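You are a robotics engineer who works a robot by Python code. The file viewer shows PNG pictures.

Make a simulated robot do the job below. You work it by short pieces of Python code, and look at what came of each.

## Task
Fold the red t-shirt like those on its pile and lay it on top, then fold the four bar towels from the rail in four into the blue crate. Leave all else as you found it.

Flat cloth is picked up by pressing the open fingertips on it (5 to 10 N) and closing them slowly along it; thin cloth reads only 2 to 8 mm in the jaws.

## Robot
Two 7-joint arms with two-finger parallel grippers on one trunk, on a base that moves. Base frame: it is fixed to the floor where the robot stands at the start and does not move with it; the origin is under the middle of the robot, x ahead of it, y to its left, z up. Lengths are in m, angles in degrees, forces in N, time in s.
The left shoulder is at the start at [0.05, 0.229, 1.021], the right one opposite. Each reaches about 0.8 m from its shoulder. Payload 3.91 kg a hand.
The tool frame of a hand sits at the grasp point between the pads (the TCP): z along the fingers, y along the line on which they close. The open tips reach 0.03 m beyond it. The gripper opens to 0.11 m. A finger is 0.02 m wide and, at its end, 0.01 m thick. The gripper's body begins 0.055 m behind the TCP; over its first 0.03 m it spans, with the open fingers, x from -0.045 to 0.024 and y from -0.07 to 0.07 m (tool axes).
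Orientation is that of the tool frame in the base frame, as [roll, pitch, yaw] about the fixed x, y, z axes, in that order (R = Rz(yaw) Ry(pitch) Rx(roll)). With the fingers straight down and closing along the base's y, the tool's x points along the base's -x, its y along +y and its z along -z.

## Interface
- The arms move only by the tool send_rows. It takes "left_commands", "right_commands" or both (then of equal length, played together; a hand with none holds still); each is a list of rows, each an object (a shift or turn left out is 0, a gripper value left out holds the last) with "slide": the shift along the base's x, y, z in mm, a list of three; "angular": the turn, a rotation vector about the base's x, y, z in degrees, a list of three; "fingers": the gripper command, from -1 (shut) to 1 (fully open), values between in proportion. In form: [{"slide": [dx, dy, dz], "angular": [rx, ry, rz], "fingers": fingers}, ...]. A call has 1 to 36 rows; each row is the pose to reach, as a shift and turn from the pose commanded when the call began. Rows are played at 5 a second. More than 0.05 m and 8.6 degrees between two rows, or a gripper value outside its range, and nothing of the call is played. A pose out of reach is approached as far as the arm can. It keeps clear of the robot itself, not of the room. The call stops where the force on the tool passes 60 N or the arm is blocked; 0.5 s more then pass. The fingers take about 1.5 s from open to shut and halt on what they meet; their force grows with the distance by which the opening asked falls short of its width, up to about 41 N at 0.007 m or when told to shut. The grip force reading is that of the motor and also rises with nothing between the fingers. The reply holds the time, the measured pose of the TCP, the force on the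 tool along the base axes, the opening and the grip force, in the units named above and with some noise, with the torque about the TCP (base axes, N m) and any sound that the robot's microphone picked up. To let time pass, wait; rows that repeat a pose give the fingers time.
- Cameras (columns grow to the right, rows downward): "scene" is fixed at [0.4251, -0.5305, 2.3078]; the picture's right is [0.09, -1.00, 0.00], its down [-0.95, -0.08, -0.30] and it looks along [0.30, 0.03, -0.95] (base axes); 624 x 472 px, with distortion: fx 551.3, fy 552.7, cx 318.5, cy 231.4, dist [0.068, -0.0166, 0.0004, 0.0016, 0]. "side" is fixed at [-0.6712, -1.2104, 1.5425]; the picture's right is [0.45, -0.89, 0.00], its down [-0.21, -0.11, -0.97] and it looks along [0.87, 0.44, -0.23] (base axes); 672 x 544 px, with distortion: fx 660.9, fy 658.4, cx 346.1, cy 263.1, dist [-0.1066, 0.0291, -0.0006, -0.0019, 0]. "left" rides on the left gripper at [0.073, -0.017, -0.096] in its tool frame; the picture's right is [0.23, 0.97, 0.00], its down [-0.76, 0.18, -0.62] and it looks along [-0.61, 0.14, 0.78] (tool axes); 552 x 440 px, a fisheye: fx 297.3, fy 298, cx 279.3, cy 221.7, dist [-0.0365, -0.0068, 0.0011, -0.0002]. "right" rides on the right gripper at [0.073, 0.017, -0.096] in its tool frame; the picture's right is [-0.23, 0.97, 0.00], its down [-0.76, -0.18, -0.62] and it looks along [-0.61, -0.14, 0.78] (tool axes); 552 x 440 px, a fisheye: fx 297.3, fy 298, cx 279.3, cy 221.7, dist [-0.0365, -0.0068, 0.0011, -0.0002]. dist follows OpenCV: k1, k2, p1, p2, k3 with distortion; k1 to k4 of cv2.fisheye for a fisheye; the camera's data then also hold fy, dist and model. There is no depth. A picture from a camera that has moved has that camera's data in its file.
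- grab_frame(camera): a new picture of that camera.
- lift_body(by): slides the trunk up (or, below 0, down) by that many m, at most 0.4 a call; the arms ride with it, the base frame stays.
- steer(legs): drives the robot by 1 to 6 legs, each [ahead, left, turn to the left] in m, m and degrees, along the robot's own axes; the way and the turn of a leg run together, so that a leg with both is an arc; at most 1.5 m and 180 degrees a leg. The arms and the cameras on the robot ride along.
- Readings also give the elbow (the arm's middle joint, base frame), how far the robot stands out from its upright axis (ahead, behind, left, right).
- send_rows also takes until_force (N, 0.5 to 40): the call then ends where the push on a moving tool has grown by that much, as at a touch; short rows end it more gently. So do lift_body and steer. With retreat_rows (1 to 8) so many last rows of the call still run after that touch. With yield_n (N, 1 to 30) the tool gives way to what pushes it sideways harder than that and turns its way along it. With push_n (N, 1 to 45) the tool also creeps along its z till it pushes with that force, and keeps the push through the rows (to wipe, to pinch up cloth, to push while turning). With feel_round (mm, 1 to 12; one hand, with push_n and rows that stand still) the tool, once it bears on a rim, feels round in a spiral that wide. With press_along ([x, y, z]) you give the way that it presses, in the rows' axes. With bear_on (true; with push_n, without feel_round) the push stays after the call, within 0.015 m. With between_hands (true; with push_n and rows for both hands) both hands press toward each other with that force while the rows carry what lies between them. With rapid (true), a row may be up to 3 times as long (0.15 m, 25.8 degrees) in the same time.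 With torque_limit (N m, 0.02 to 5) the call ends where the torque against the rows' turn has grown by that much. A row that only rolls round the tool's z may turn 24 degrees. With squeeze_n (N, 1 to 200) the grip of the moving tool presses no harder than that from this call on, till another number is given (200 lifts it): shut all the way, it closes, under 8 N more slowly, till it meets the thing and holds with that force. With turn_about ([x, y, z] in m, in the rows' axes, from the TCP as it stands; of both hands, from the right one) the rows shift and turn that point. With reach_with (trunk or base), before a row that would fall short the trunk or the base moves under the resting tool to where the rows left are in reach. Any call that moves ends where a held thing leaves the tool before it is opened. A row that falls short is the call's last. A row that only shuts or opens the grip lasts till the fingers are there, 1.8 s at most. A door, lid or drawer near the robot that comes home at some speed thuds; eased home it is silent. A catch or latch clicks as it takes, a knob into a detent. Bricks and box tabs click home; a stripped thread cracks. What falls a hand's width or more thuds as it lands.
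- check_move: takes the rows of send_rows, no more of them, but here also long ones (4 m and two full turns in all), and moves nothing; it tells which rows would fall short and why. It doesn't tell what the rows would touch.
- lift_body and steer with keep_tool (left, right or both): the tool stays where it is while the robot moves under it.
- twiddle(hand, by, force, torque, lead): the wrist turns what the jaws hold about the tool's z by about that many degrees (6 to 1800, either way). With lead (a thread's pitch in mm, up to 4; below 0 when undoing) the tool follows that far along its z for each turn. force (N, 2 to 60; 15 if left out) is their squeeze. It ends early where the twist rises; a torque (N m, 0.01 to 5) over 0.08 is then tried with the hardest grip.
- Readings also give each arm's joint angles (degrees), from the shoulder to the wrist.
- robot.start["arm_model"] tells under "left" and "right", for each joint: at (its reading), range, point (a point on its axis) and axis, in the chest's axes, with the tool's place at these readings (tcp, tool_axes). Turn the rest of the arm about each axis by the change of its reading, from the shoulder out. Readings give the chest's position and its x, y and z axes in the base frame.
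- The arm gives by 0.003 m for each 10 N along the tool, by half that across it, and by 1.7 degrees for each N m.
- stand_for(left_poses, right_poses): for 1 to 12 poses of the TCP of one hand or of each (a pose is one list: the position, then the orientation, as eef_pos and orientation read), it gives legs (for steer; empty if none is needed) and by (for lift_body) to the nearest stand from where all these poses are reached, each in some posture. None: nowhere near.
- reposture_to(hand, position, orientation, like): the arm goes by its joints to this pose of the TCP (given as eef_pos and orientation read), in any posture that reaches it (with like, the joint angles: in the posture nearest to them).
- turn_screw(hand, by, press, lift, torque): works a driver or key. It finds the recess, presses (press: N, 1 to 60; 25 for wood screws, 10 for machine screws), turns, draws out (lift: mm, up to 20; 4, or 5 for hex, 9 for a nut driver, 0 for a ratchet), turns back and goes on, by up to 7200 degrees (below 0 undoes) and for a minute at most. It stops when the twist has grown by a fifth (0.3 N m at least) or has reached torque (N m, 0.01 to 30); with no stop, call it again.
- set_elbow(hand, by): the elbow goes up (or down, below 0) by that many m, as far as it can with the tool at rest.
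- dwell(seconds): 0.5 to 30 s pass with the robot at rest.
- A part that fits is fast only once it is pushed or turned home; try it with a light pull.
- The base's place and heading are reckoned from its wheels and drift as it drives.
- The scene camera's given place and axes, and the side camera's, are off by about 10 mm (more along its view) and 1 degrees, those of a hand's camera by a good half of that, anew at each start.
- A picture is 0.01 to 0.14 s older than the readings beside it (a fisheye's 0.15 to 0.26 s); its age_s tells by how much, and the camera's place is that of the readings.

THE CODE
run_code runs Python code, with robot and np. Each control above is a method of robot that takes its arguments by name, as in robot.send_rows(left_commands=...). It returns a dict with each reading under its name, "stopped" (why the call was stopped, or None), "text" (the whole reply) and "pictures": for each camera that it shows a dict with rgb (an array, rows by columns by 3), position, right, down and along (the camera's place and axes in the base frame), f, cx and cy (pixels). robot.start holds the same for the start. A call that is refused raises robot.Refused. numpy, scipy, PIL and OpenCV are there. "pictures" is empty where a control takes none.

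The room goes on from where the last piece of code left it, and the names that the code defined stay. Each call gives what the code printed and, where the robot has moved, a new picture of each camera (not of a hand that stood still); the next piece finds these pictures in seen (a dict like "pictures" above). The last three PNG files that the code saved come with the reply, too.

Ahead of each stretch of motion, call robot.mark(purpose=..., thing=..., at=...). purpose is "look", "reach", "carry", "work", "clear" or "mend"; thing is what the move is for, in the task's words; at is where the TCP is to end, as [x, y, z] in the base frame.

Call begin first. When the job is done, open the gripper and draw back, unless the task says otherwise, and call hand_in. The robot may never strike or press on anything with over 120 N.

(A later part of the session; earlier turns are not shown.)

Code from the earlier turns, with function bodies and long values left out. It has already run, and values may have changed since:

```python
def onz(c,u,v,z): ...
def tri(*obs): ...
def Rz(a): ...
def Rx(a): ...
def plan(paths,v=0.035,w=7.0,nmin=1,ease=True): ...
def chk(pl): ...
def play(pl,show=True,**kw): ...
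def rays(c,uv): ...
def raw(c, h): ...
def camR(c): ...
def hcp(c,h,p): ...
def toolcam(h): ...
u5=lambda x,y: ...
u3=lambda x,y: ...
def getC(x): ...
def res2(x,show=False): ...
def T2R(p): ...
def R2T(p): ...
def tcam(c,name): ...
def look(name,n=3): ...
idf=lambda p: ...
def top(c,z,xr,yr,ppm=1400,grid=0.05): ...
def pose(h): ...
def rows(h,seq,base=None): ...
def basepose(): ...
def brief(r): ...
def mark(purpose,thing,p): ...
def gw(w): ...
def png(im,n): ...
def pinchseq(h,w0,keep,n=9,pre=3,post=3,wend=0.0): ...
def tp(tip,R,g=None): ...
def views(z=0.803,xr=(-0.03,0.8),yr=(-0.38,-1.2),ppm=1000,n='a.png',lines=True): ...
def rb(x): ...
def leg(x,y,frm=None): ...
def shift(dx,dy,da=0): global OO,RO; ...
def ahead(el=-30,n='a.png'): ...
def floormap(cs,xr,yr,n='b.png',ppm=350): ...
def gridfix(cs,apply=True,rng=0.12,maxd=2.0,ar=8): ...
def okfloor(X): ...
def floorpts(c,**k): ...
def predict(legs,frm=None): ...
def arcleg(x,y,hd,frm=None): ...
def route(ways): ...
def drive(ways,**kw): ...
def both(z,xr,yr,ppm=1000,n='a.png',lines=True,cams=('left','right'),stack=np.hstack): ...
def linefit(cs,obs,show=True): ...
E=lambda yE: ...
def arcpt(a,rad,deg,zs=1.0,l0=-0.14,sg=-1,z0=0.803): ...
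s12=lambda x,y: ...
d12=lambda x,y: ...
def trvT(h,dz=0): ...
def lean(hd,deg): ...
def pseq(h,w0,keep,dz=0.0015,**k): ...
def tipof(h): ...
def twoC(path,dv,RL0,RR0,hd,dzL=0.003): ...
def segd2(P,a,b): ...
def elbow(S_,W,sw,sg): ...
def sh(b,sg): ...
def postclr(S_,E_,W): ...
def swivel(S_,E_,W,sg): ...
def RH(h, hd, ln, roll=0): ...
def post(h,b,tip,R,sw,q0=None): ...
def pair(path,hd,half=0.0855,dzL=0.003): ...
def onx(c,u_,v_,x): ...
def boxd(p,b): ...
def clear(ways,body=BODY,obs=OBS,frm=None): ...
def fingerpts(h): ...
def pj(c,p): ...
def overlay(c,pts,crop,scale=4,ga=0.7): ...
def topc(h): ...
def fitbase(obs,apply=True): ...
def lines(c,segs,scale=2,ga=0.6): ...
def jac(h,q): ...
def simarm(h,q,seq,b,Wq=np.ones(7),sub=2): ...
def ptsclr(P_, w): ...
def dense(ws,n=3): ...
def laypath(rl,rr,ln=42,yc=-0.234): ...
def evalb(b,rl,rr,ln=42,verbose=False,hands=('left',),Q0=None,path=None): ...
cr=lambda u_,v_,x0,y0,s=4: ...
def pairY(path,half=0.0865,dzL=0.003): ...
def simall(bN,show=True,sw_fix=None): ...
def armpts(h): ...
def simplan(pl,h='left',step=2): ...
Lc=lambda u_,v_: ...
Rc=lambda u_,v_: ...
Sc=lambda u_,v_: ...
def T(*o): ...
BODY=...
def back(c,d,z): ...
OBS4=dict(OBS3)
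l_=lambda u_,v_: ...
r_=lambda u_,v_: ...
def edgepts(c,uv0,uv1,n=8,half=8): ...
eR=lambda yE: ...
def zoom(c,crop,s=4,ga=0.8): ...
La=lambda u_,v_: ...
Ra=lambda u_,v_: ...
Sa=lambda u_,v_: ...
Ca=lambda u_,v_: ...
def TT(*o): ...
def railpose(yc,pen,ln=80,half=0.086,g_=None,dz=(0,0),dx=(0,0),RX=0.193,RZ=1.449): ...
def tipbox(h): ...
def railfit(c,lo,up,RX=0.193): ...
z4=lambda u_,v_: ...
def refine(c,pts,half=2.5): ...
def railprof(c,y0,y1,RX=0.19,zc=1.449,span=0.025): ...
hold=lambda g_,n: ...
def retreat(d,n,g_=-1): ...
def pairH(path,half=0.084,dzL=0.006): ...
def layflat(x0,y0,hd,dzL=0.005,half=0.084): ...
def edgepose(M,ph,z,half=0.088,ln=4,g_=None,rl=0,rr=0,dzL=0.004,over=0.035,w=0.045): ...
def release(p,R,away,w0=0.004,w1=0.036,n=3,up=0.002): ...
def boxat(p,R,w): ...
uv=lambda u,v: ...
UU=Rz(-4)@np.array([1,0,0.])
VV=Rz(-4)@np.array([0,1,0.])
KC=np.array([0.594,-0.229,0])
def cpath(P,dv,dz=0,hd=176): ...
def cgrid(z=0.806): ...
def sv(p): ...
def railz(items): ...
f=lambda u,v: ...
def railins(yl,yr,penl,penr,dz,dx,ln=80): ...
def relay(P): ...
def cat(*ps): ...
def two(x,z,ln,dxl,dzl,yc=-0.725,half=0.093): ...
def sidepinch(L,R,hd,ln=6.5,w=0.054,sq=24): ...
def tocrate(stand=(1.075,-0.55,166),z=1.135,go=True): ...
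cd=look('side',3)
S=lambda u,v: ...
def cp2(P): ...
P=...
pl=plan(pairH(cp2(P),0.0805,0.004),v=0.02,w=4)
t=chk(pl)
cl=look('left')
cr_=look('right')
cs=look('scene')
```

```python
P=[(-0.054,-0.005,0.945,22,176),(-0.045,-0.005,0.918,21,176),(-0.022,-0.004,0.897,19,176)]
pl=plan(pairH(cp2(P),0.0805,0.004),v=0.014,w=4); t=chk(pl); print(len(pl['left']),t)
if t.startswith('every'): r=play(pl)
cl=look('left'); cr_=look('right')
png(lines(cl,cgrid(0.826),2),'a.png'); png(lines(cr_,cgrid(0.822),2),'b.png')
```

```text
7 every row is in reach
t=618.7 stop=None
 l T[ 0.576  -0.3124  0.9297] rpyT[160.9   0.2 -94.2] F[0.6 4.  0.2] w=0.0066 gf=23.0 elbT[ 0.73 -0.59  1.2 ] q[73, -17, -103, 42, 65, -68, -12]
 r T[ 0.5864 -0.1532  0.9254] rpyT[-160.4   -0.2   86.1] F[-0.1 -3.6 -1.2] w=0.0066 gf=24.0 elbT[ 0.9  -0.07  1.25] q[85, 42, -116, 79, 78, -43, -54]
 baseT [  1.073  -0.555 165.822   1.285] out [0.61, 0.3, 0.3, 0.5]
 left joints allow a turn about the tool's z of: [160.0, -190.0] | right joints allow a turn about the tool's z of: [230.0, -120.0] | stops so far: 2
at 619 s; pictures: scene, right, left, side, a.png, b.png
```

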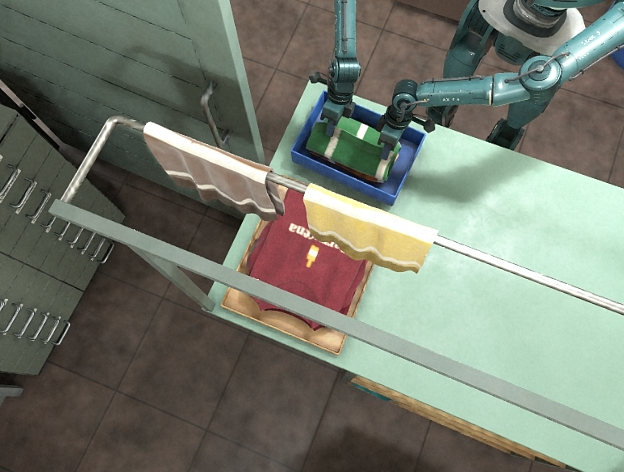

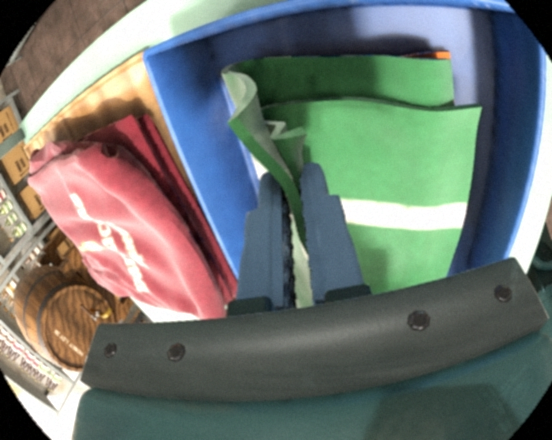

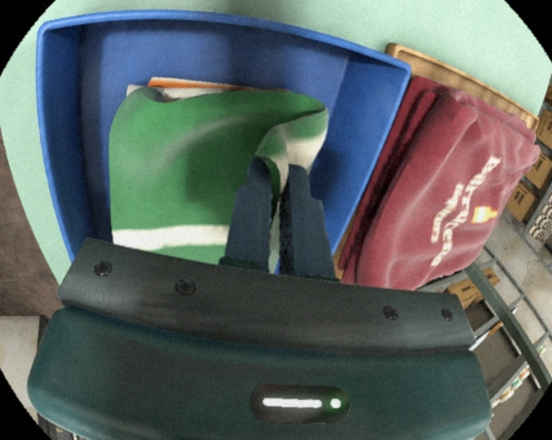

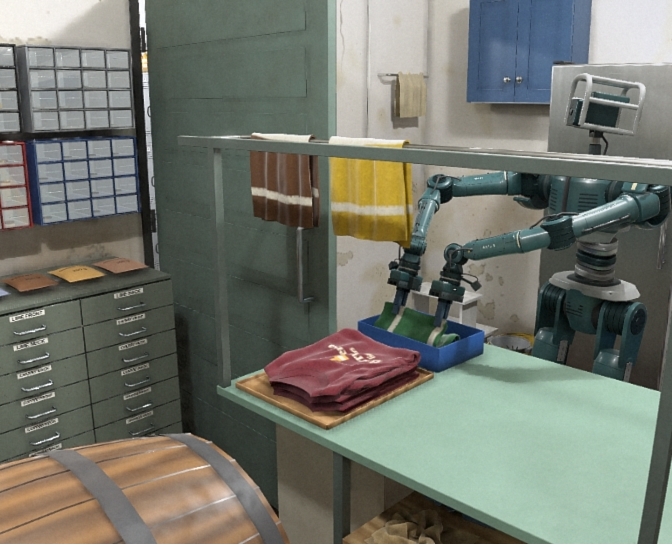

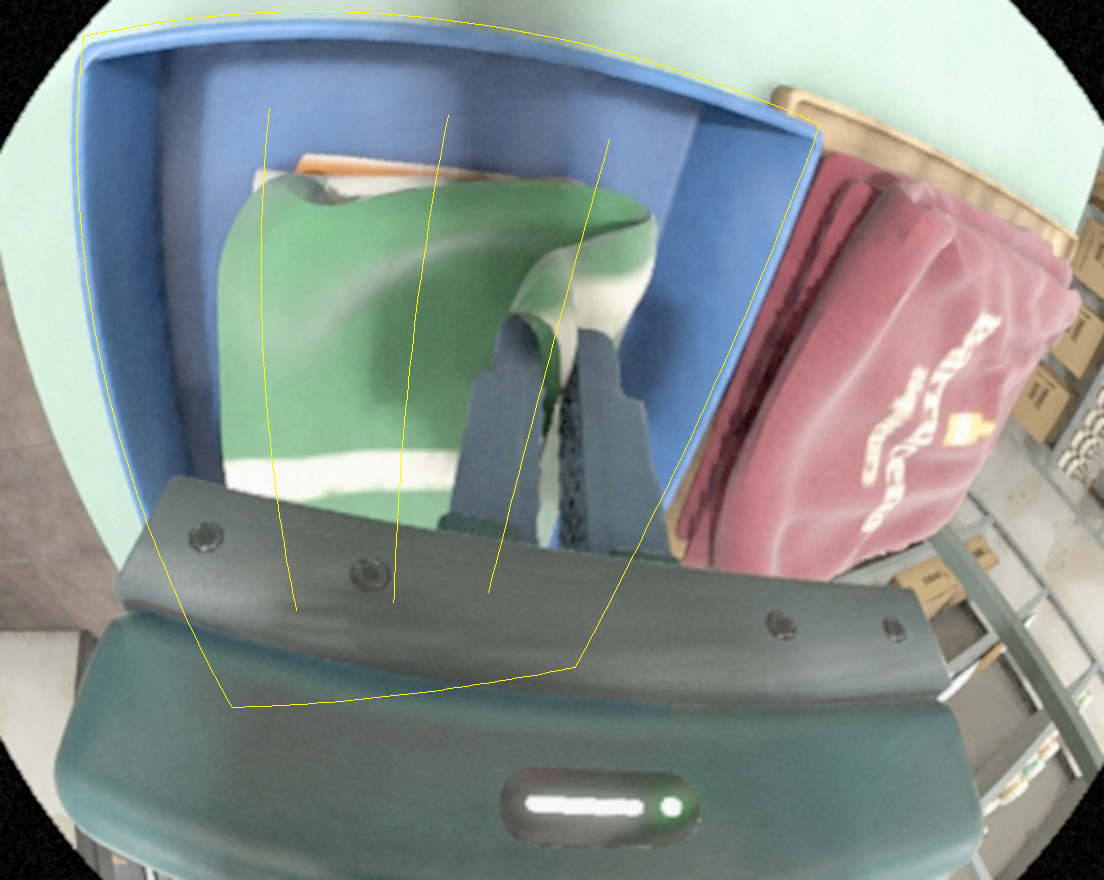

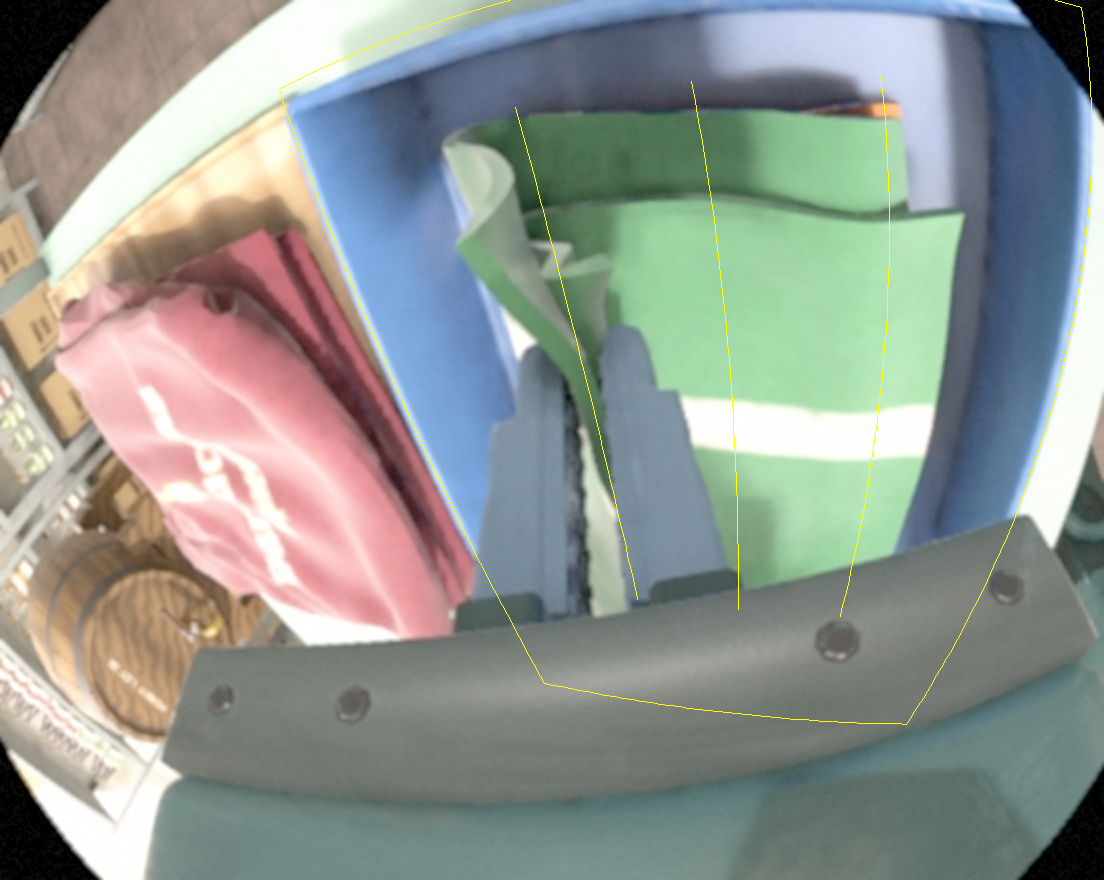

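```python
P=[(0.010,-0.004,0.87,16,175),(0.032,-0.004,0.843,12,175)]
pl=plan(pairH(cp2(P),0.080,0.004),v=0.016,w=4)
n=len(pl['left'])
for h in pl:
    p,R,_=pl[h][-1]; pl[h]+=release(p,R,UU,w0=0.007,w1=0.042,n=4,up=0.002)
    p,R,g_=pl[h][-1]; pl[h]+=[(p+[0,0,z]+UU*s,R,g_) for z,s in ((0.008,0.001),(0.022,0.004),(0.04,0.014),(0.06,0.024),(0.08,0.028))]
t=chk(pl); print(t)
if t.startswith('every'):
    r=play({h:pl[h][:n] for h in pl},show=False)
    if not r['stopped']:
        mark('clear','green bar towel',pl['left'][-1][0])
        r=play({h:pl[h][n:] for h in pl},squeeze_n=200)
cl=look('left'); cr_=look('right'); cs=look('scene')
png(lines(cl,cgrid(0.832),2),'a.png'); png(lines(cr_,cgrid(0.828),2),'b.png'); png(zoom(cs,(280,80,440,210),6,0.8),'c.png')
```

```text
every row is in reach
t=623.1 stop=None
 l T[ 0.6687 -0.3211  0.9615] rpyT[168.2  -0.1 -94.8] F[ 0.1 -0.4 -0.2] w=0.0417 gf=0.0 elbT[ 0.71 -0.62  1.21] q[77, -11, -100, 67, 69, -78, 2]
 r T[ 0.6844 -0.1579  0.9562] rpyT[-168.4   -0.4   84.9] F[ 0.5  0.6 -0.4] w=0.0423 gf=0.0 elbT[ 0.96 -0.04  1.28] q[92, 56, -120, 102, 76, -54, -48]
 baseT [  1.073  -0.556 165.822   1.284] out [0.52, 0.3, 0.3, 0.55]
 left joints allow a turn about the tool's z of: [170.0, -190.0] | right joints allow a turn about the tool's z of: [220.0, -120.0] | stops so far: 2
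at 623 s; pictures: scene, right, left, side, a.png, b.png, c.png
```

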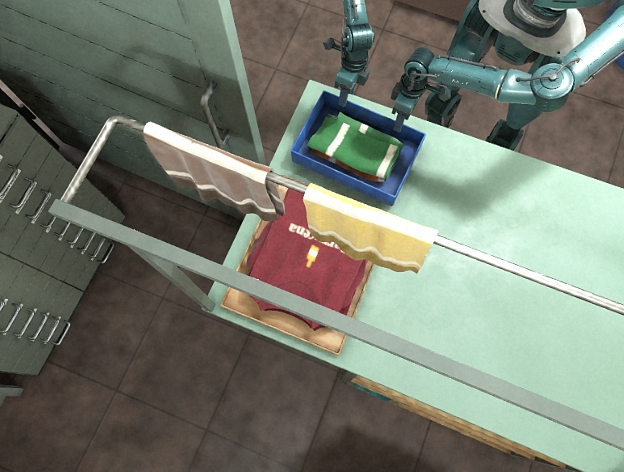

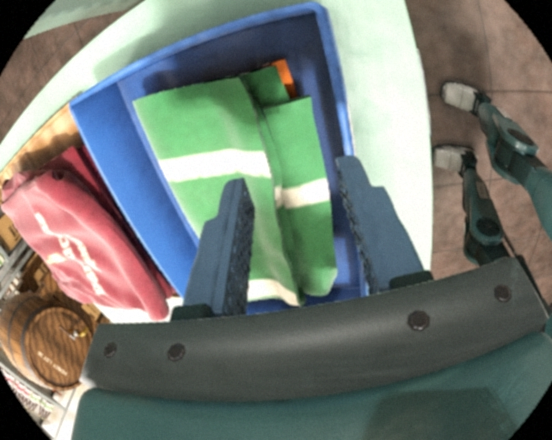

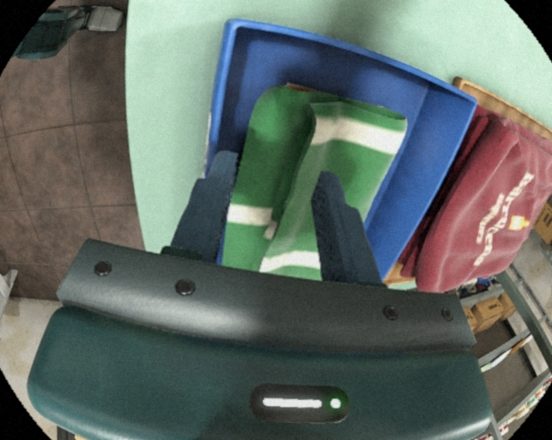

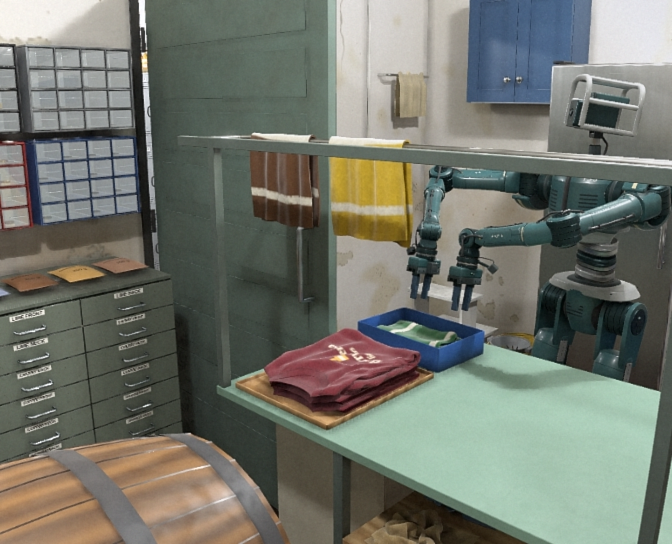

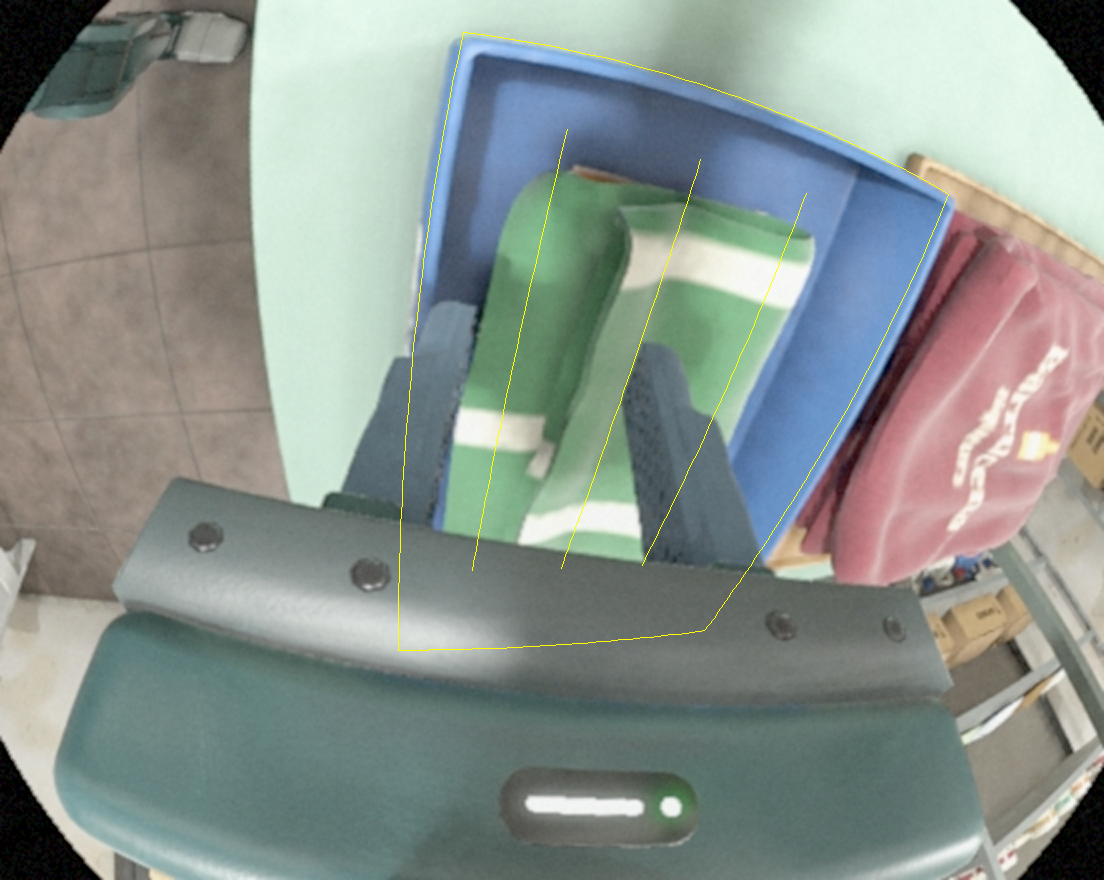

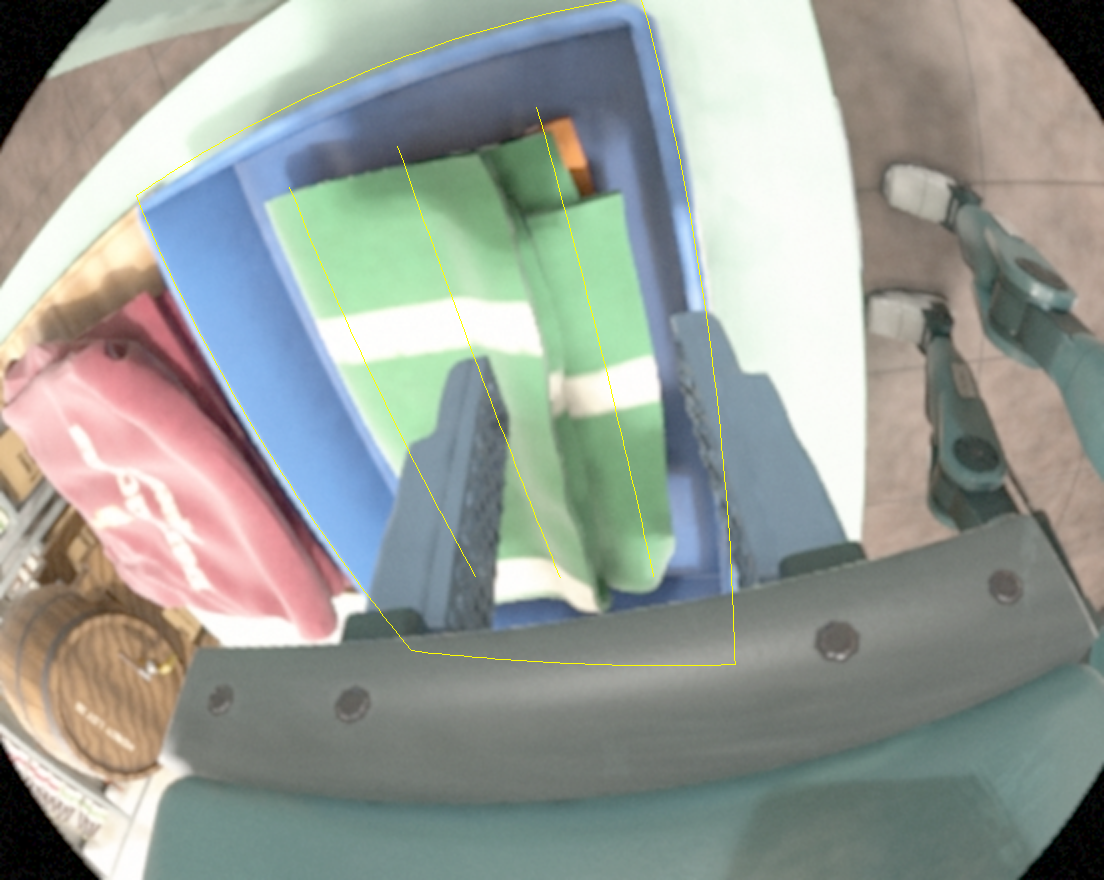

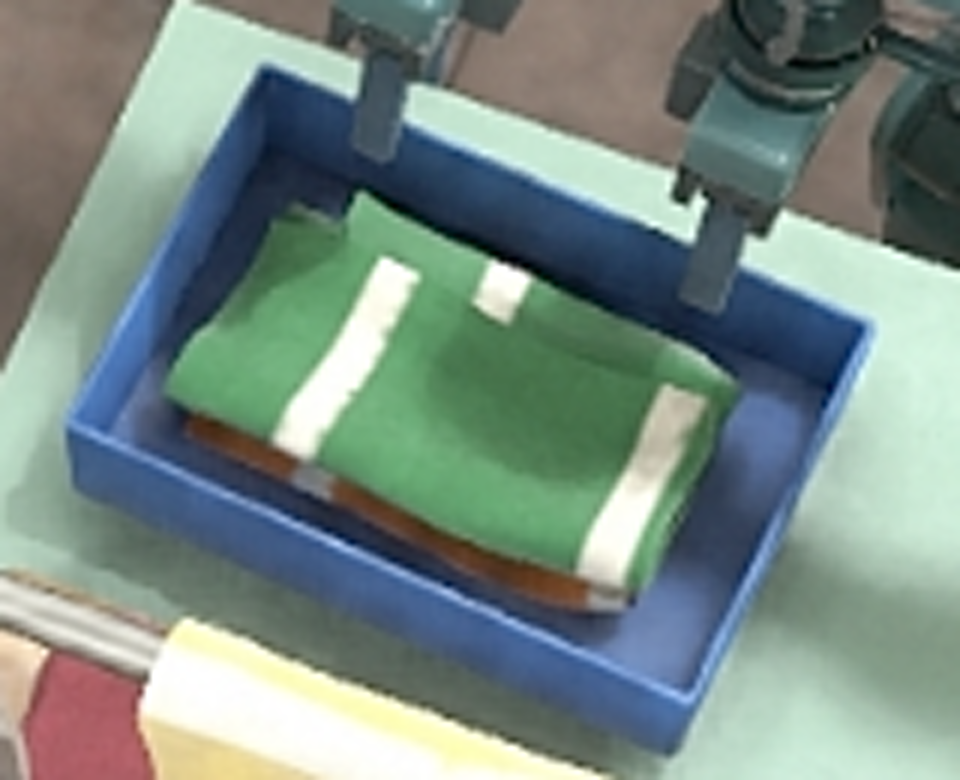

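```python
Sc=lambda u,v:(280+u/6-0.5,80+v/6-0.5)
def T3(*o):
    X,e=tri(*o); return sv(X),np.round(e,4)
print('lip corner L',T3((cl,*uv(620,208)),(cr_,*uv(603,610))))
print('lip stripe L',T3((cl,*uv(622,288)),(cs,*Sc(668,385))),T3((cl,*uv(632,232)),(cs,*Sc(705,397))))
print('lip stripe R',T3((cr_,*uv(531,302)),(cs,*Sc(385,255))),T3((cr_,*uv(543,354)),(cs,*Sc(420,272)),(cl,*uv(525,515))))
print('lip corner R',T3((cr_,*uv(480,155)),(cs,*Sc(272,222))))
print('fold R',T3((cr_,*uv(267,203)),(cs,*Sc(170,378))),'fold stripe R',T3((cr_,*uv(330,362)),(cs,*Sc(312,455))))
print('fold L',T3((cl,*uv(792,308)),(cs,*Sc(582,570))))
print('F corner',T3((cr_,*uv(621,192)),(cs,*Sc(360,190))),'F stripe',T3((cr_,*uv(660,403)),(cl,*uv(457,410))))
png(np.hstack([zoom(cl,(210,70,420,290),4,.9),zoom(cr_,(130,50,350,310),4,.9)[:880]]),'a.png'); cd=look('side',4); png(zoom(cd,(350,295,490,375),8,0.7),'b.png')
```

```text
lip corner L (array([ 0.039 , -0.11  ,  0.8647]), array([0.0025, 0.0025]))
lip stripe L (array([ 0.0351, -0.0843,  0.8723]), array([0.0016, 0.0016])) (array([ 0.0372, -0.104 ,  0.8704]), array([0., 0.]))
lip stripe R (array([0.0455, 0.0665, 0.8598]), array([0.0008, 0.0008])) (array([0.0444, 0.0466, 0.8616]), array([0.0015, 0.0016, 0.0003]))
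lip corner R (array([0.041 , 0.1232, 0.8545]), array([0.0026, 0.0026]))
fold R (array([-0.0549,  0.1322,  0.8507]), array([0.0025, 0.0025])) fold stripe R (array([-0.0606,  0.0529,  0.85  ]), array([0.0028, 0.0028]))
fold L (array([-0.0598, -0.0822,  0.8518]), array([0.0039, 0.0039]))
F corner (array([0.082 , 0.0961, 0.8417]), array([0.0011, 0.0011])) F stripe (array([0.081 , 0.002 , 0.8381]), array([0.0006, 0.0006]))
at 623 s; pictures: a.png, b.png
```

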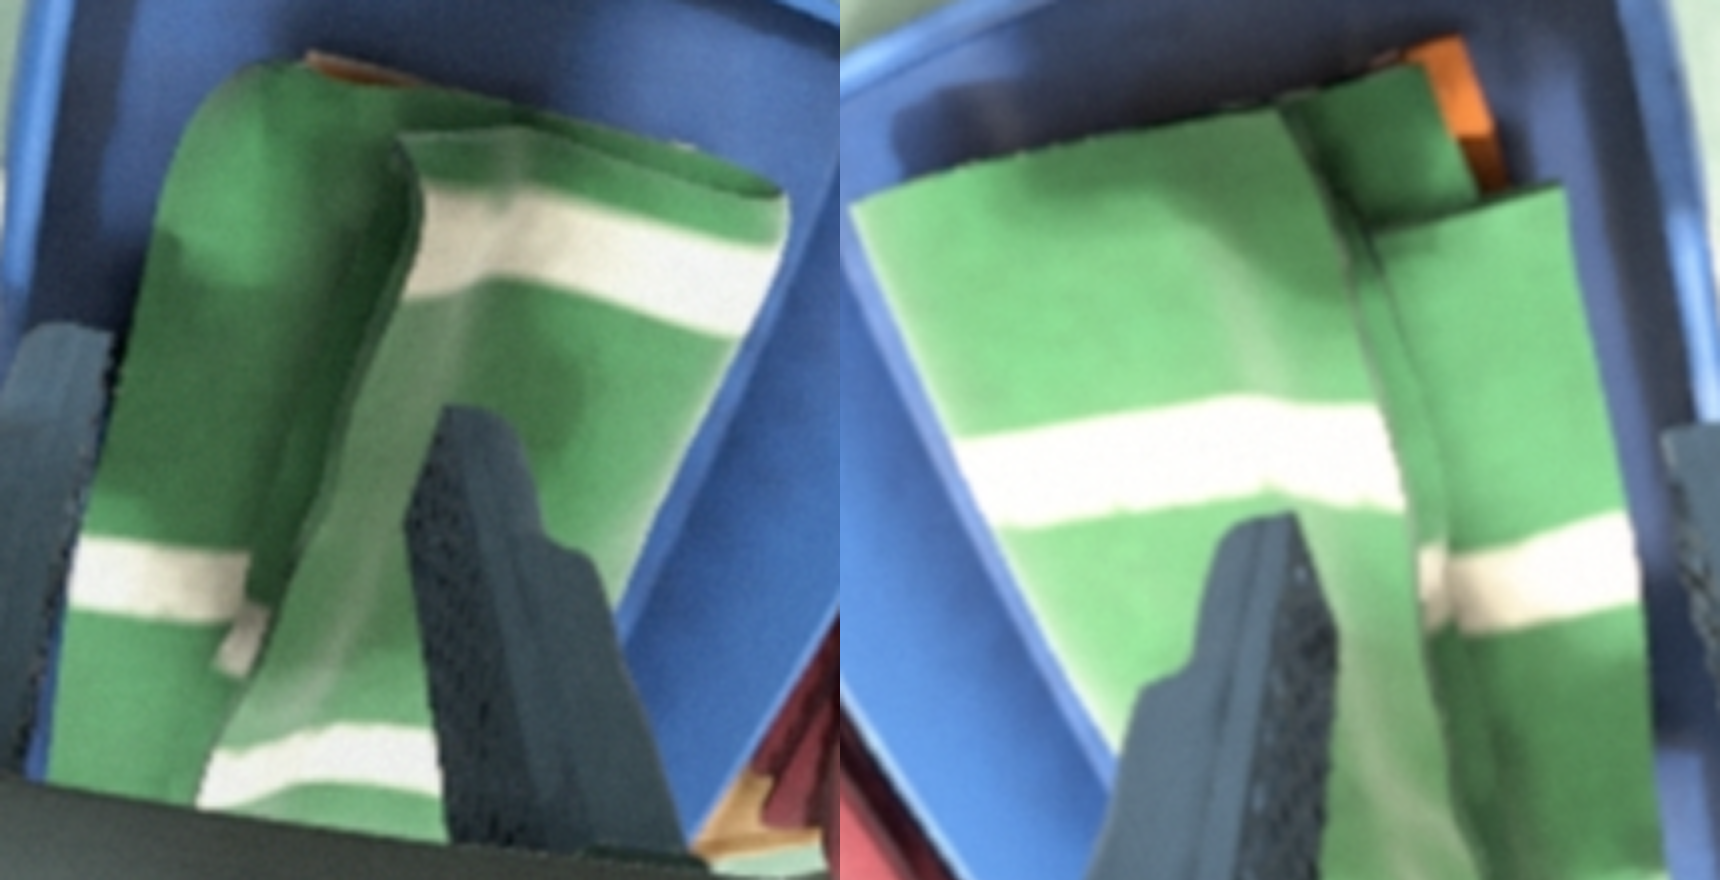

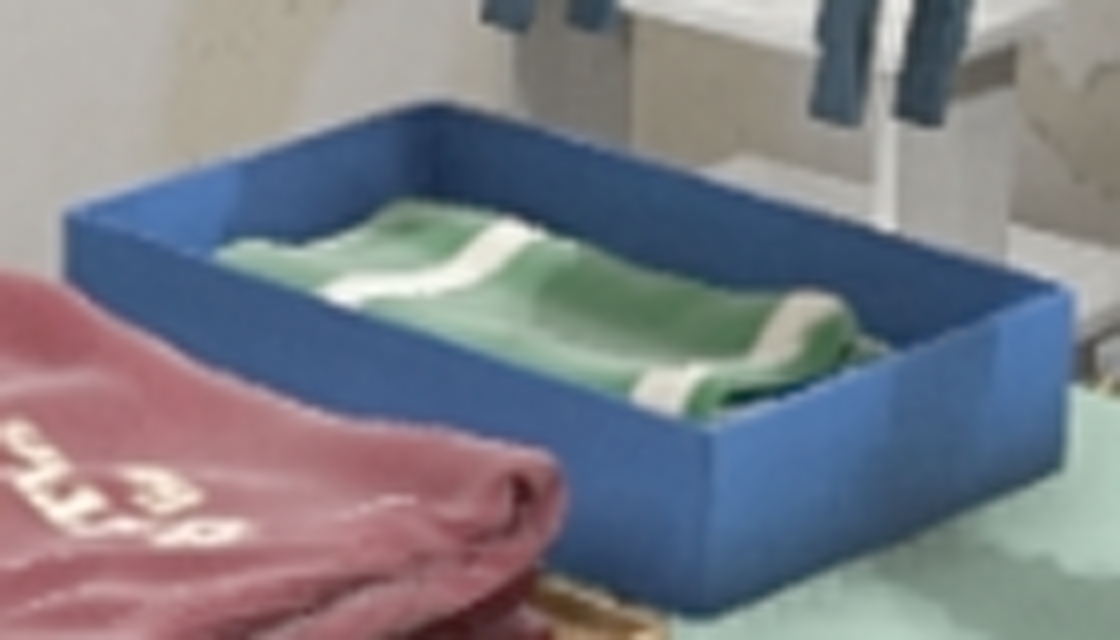

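```python
g50=gw(0.05)
def cpose(h,s,v,z,ln,g_=None,hd=176): return tp(KC+UU*s+VV*v+[0,0,z],RH(h,hd,ln),g_)
pl=plan({'left':[cpose('left',0.046,-0.074,0.89,8,g50),cpose('left',0.038,-0.07,0.857,7,g50)],'right':[cpose('right',0.048,0.072,0.886,8,g50),cpose('right',0.042,0.07,0.853,7,g50)]},v=0.016)
t=chk(pl); print(t)
mark('mend','green bar towel, upper edge',pl['left'][-1][0])
if t.startswith('every'):
    r=play(pl,show=False)
    r=play(plan({h:[(pose(h)[0]-[0,0,0.022],pose(h)[1],None)] for h in ('left','right')},v=0.003,ease=False),until_force=1.5)
print(sv(tipof('left')),sv(tipof('right')))
cl=look('left',2); cr_=look('right',2)
png(np.hstack([zoom(cl,(130,40,400,280),3,.8),zoom(cr_,(180,40,450,280),3,.8)]),'a.png')
```

```text
every row is in reach
t=626.1 stop=None
 l T[ 0.6301 -0.3018  0.8807] rpyT[173.   -0.1 -93.9] F[0.3 0.  0. ] w=0.0498 gf=0.0 elbT[ 0.76 -0.57  1.17] q[66, -23, -99, 31, 71, -69, -20]
 r T[ 0.644  -0.1623  0.871 ] rpyT[-173.1    0.    85.9] F[0.5 0.5 0.1] w=0.0501 gf=0.0 elbT[ 0.9  -0.08  1.23] q[81, 41, -119, 79, 85, -49, -58]
 baseT [  1.074  -0.556 165.822   1.284] out [0.56, 0.3, 0.3, 0.49]
 left hand out of reach, approached as far as the arm can: row 4 (row 4: the arm would meet the robot's body; short by 0.006 m and 0.0 degrees) | left joints allow a turn about the tool's z of: [150.0, -10.0] | right joints allow a turn about the tool's z of: [230.0, -110.0] | stops so far: 2
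[ 0.0375 -0.0702  0.8509] [0.0416 0.0701 0.8412]
at 626 s; pictures: scene, right, left, side, a.png
```

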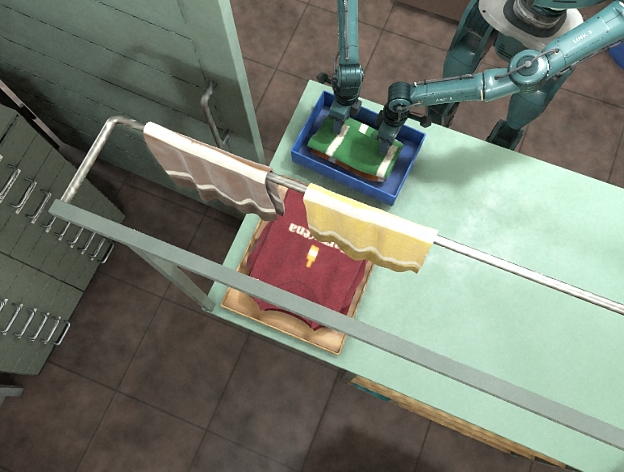

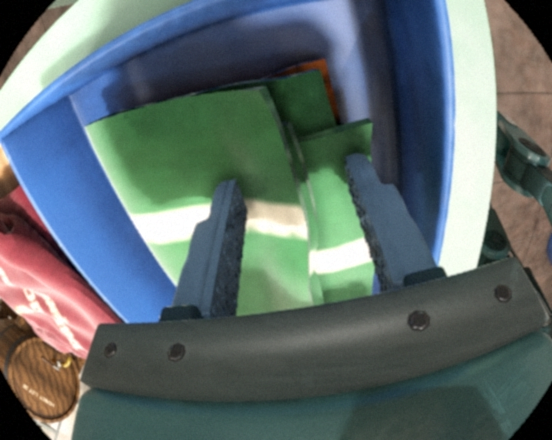

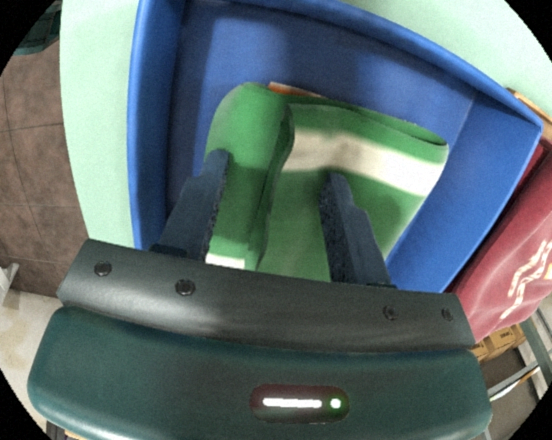

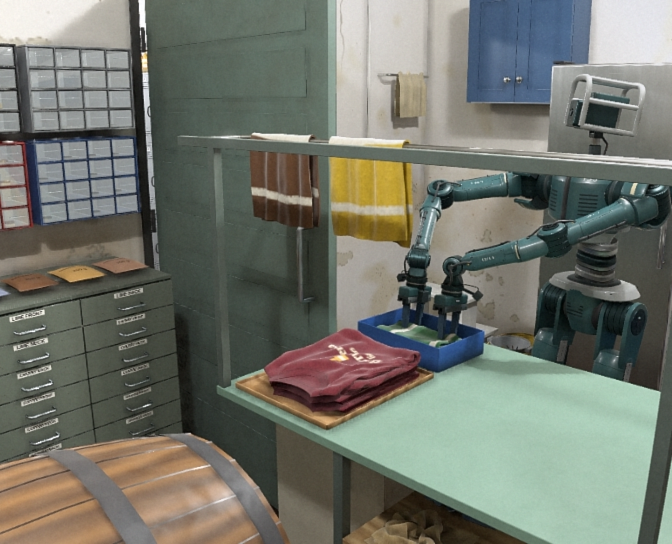

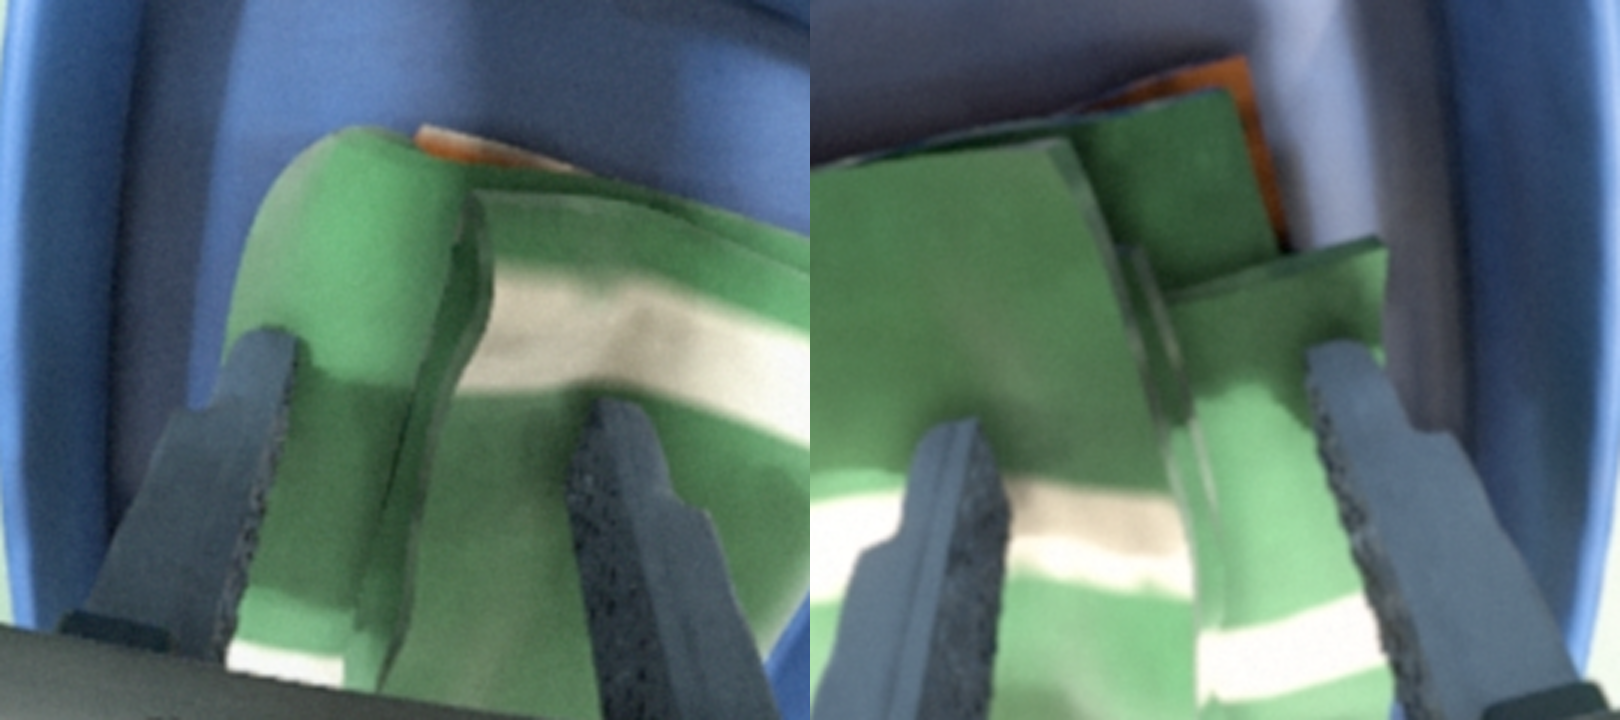

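```python
pl=plan({'left':[tp(KC+UU*0.038+VV*-0.076+[0,0,0.8425],RH('left',176,8,-7))],'right':[cpose('right',0.042,0.07,0.8365,7)]},v=0.003,w=2.5,ease=False)
t=chk(pl); print(t)
if t.startswith('every'):
    r=play(pl,until_force=2)
    print(sv(tipof('left')),sv(tipof('right')))
    if not r['stopped'] or True:
        pl={h:pinchseq(h,0.05,-UU,n=8,pre=0,post=3) for h in ('left','right')}
        t=chk(pl); print(t)
        if t.startswith('every'): r=play(pl,squeeze_n=18)
cl=look('left',2); cr_=look('right',2)
png(np.hstack([zoom(cl,(130,40,400,280),3,.8),zoom(cr_,(180,40,450,280),3,.8)]),'a.png')
```

```text
every row is in reach
t=628.1 stop=None
 l T[ 0.6307 -0.3116  0.872 ] rpyT[172.1   6.9 -95.2] F[1.  0.6 1.3] w=0.0498 gf=0.0 elbT[ 0.73 -0.61  1.15] q[64, -14, -97, 46, 66, -64, -14]
 r T[ 0.645  -0.1621  0.8672] rpyT[-173.1    0.    85.9] F[0.6 0.6 0.8] w=0.0501 gf=0.1 elbT[ 0.89 -0.08  1.23] q[80, 41, -119, 78, 84, -48, -58]
 baseT [  1.074  -0.556 165.822   1.285] out [0.56, 0.3, 0.3, 0.49]
 left joints allow a turn about the tool's z of: [160.0, -200.0] | right joints allow a turn about the tool's z of: [230.0, -110.0] | stops so far: 2
[ 0.0383 -0.0762  0.8425] [0.0426 0.0703 0.8374]
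every row is in reach
t=631.3 stop=None
 l T[ 0.6073 -0.3105  0.8725] rpyT[171.8   7.  -95.1] F[1.2 2.  1.9] w=0.0138 gf=15.3 elbT[ 0.74 -0.6   1.16] q[64, -16, -95, 37, 68, -63, -21]
 r T[ 0.6224 -0.161   0.8679] rpyT[-173.2    0.3   86.1] F[ 1.1 -1.9  1.5] w=0.0129 gf=16.7 elbT[ 0.88 -0.09  1.23] q[79, 38, -116, 72, 88, -49, -63]
 baseT [  1.074  -0.556 165.822   1.285] out [0.59, 0.3, 0.3, 0.48]
 left joints allow a turn about the tool's z of: [150.0, -200.0] | right joints allow a turn about the tool's z of: [230.0, -110.0] | stops so far: 2
at 631 s; pictures: scene, right, left, side, a.png
```

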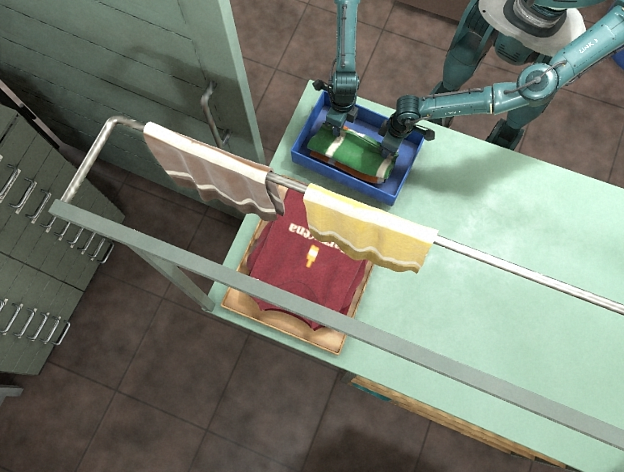

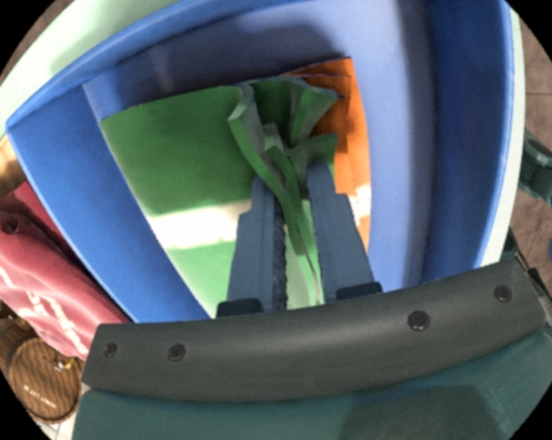

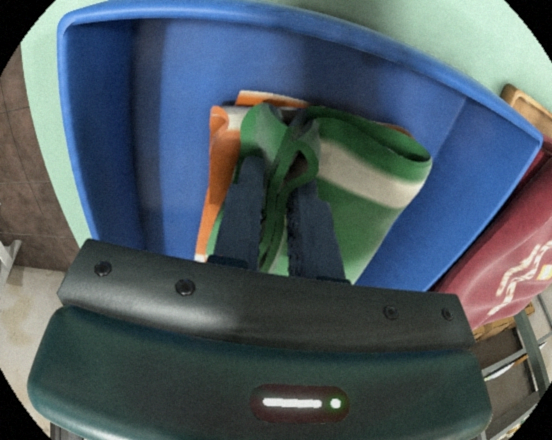

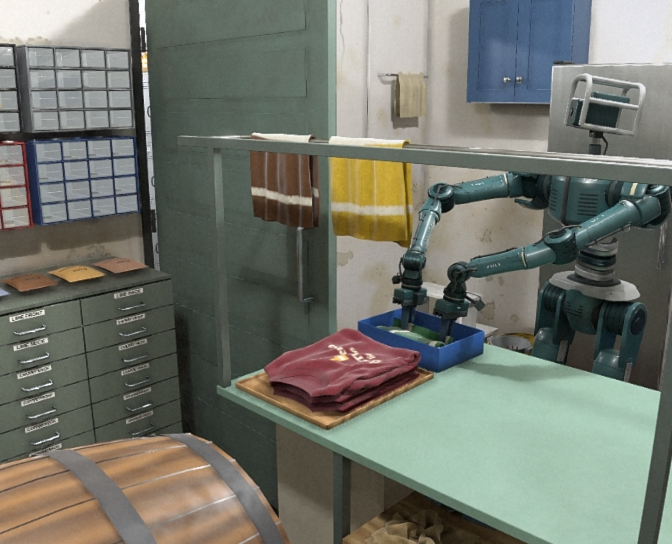

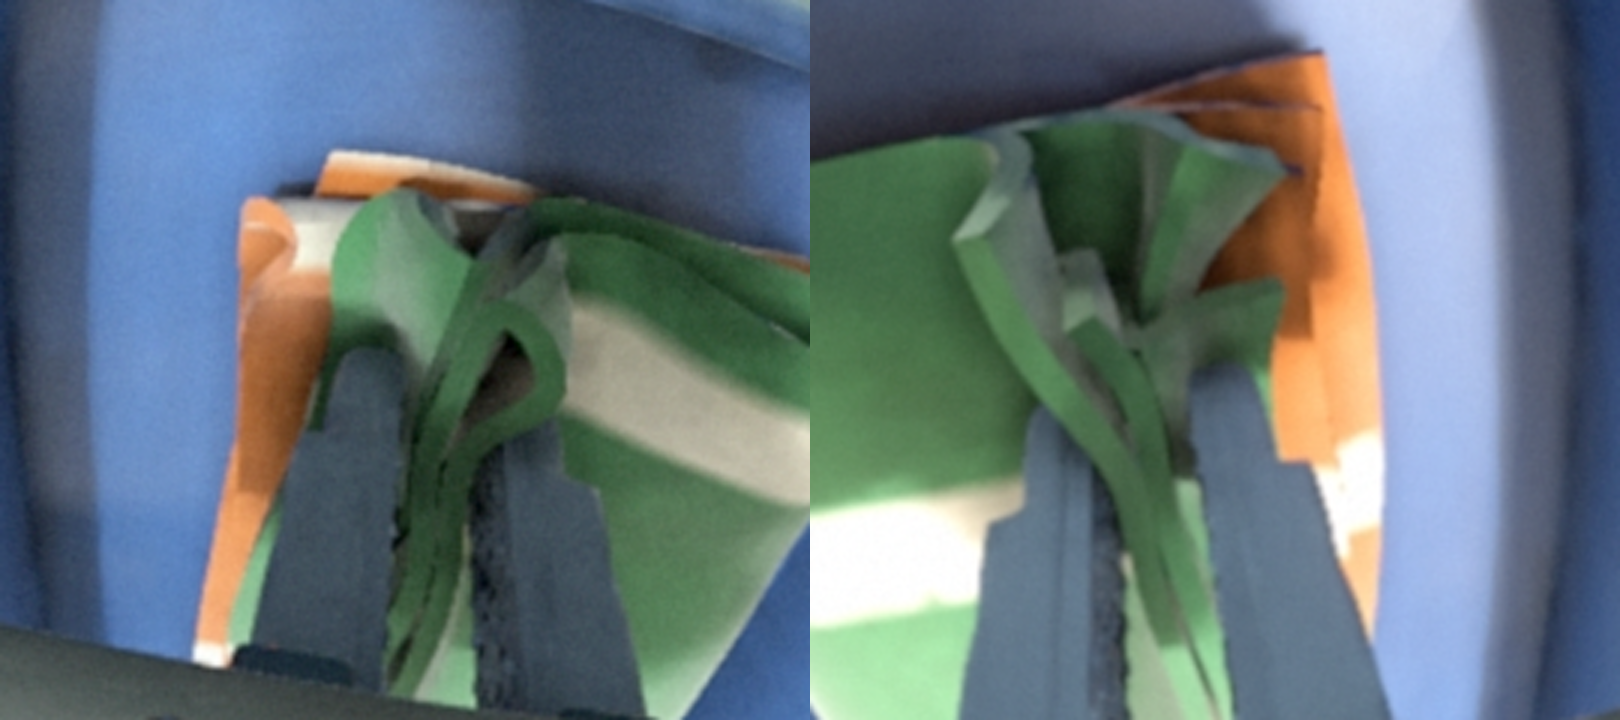

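```python
pl={}
for h in ('left','right'):
    p,R=pose(h); w0=0.010
    pl[h]=[(p+UU*((0.05-w0)*i/7+0.004*min(1,i/2))/2*1.04,R,gw(w0+(0.05-w0)*i/7)) for i in range(1,8)]
    pl[h]+=[pl[h][-1]]
r=play(pl,squeeze_n=200); print(sv(tipof('left')),sv(tipof('right')))
cl=look('left',2); cr_=look('right',2)
png(np.hstack([zoom(cl,(130,40,400,280),3,.8),zoom(cr_,(180,40,450,280),3,.8)]),'a.png')
```

```text
t=633.0 stop=None
 l T[ 0.63   -0.3119  0.8717] rpyT[171.7   6.8 -95.1] F[-0.1 -0.4  0.8] w=0.0501 gf=0.5 elbT[ 0.73 -0.61  1.15] q[64, -14, -96, 46, 65, -64, -14]
 r T[ 0.6448 -0.1621  0.8672] rpyT[-172.7    0.    86.1] F[-0.3  0.7  0.3] w=0.0504 gf=0.1 elbT[ 0.9  -0.08  1.23] q[79, 42, -118, 79, 83, -48, -58]
 baseT [  1.073  -0.556 165.822   1.285] out [0.56, 0.3, 0.3, 0.5]
 left joints allow a turn about the tool's z of: [160.0, -200.0] | right joints allow a turn about the tool's z of: [230.0, -110.0] | stops so far: 2
[ 0.0374 -0.0766  0.8422] [0.0422 0.0703 0.8374]
at 633 s; pictures: scene, right, left, side, a.png
```

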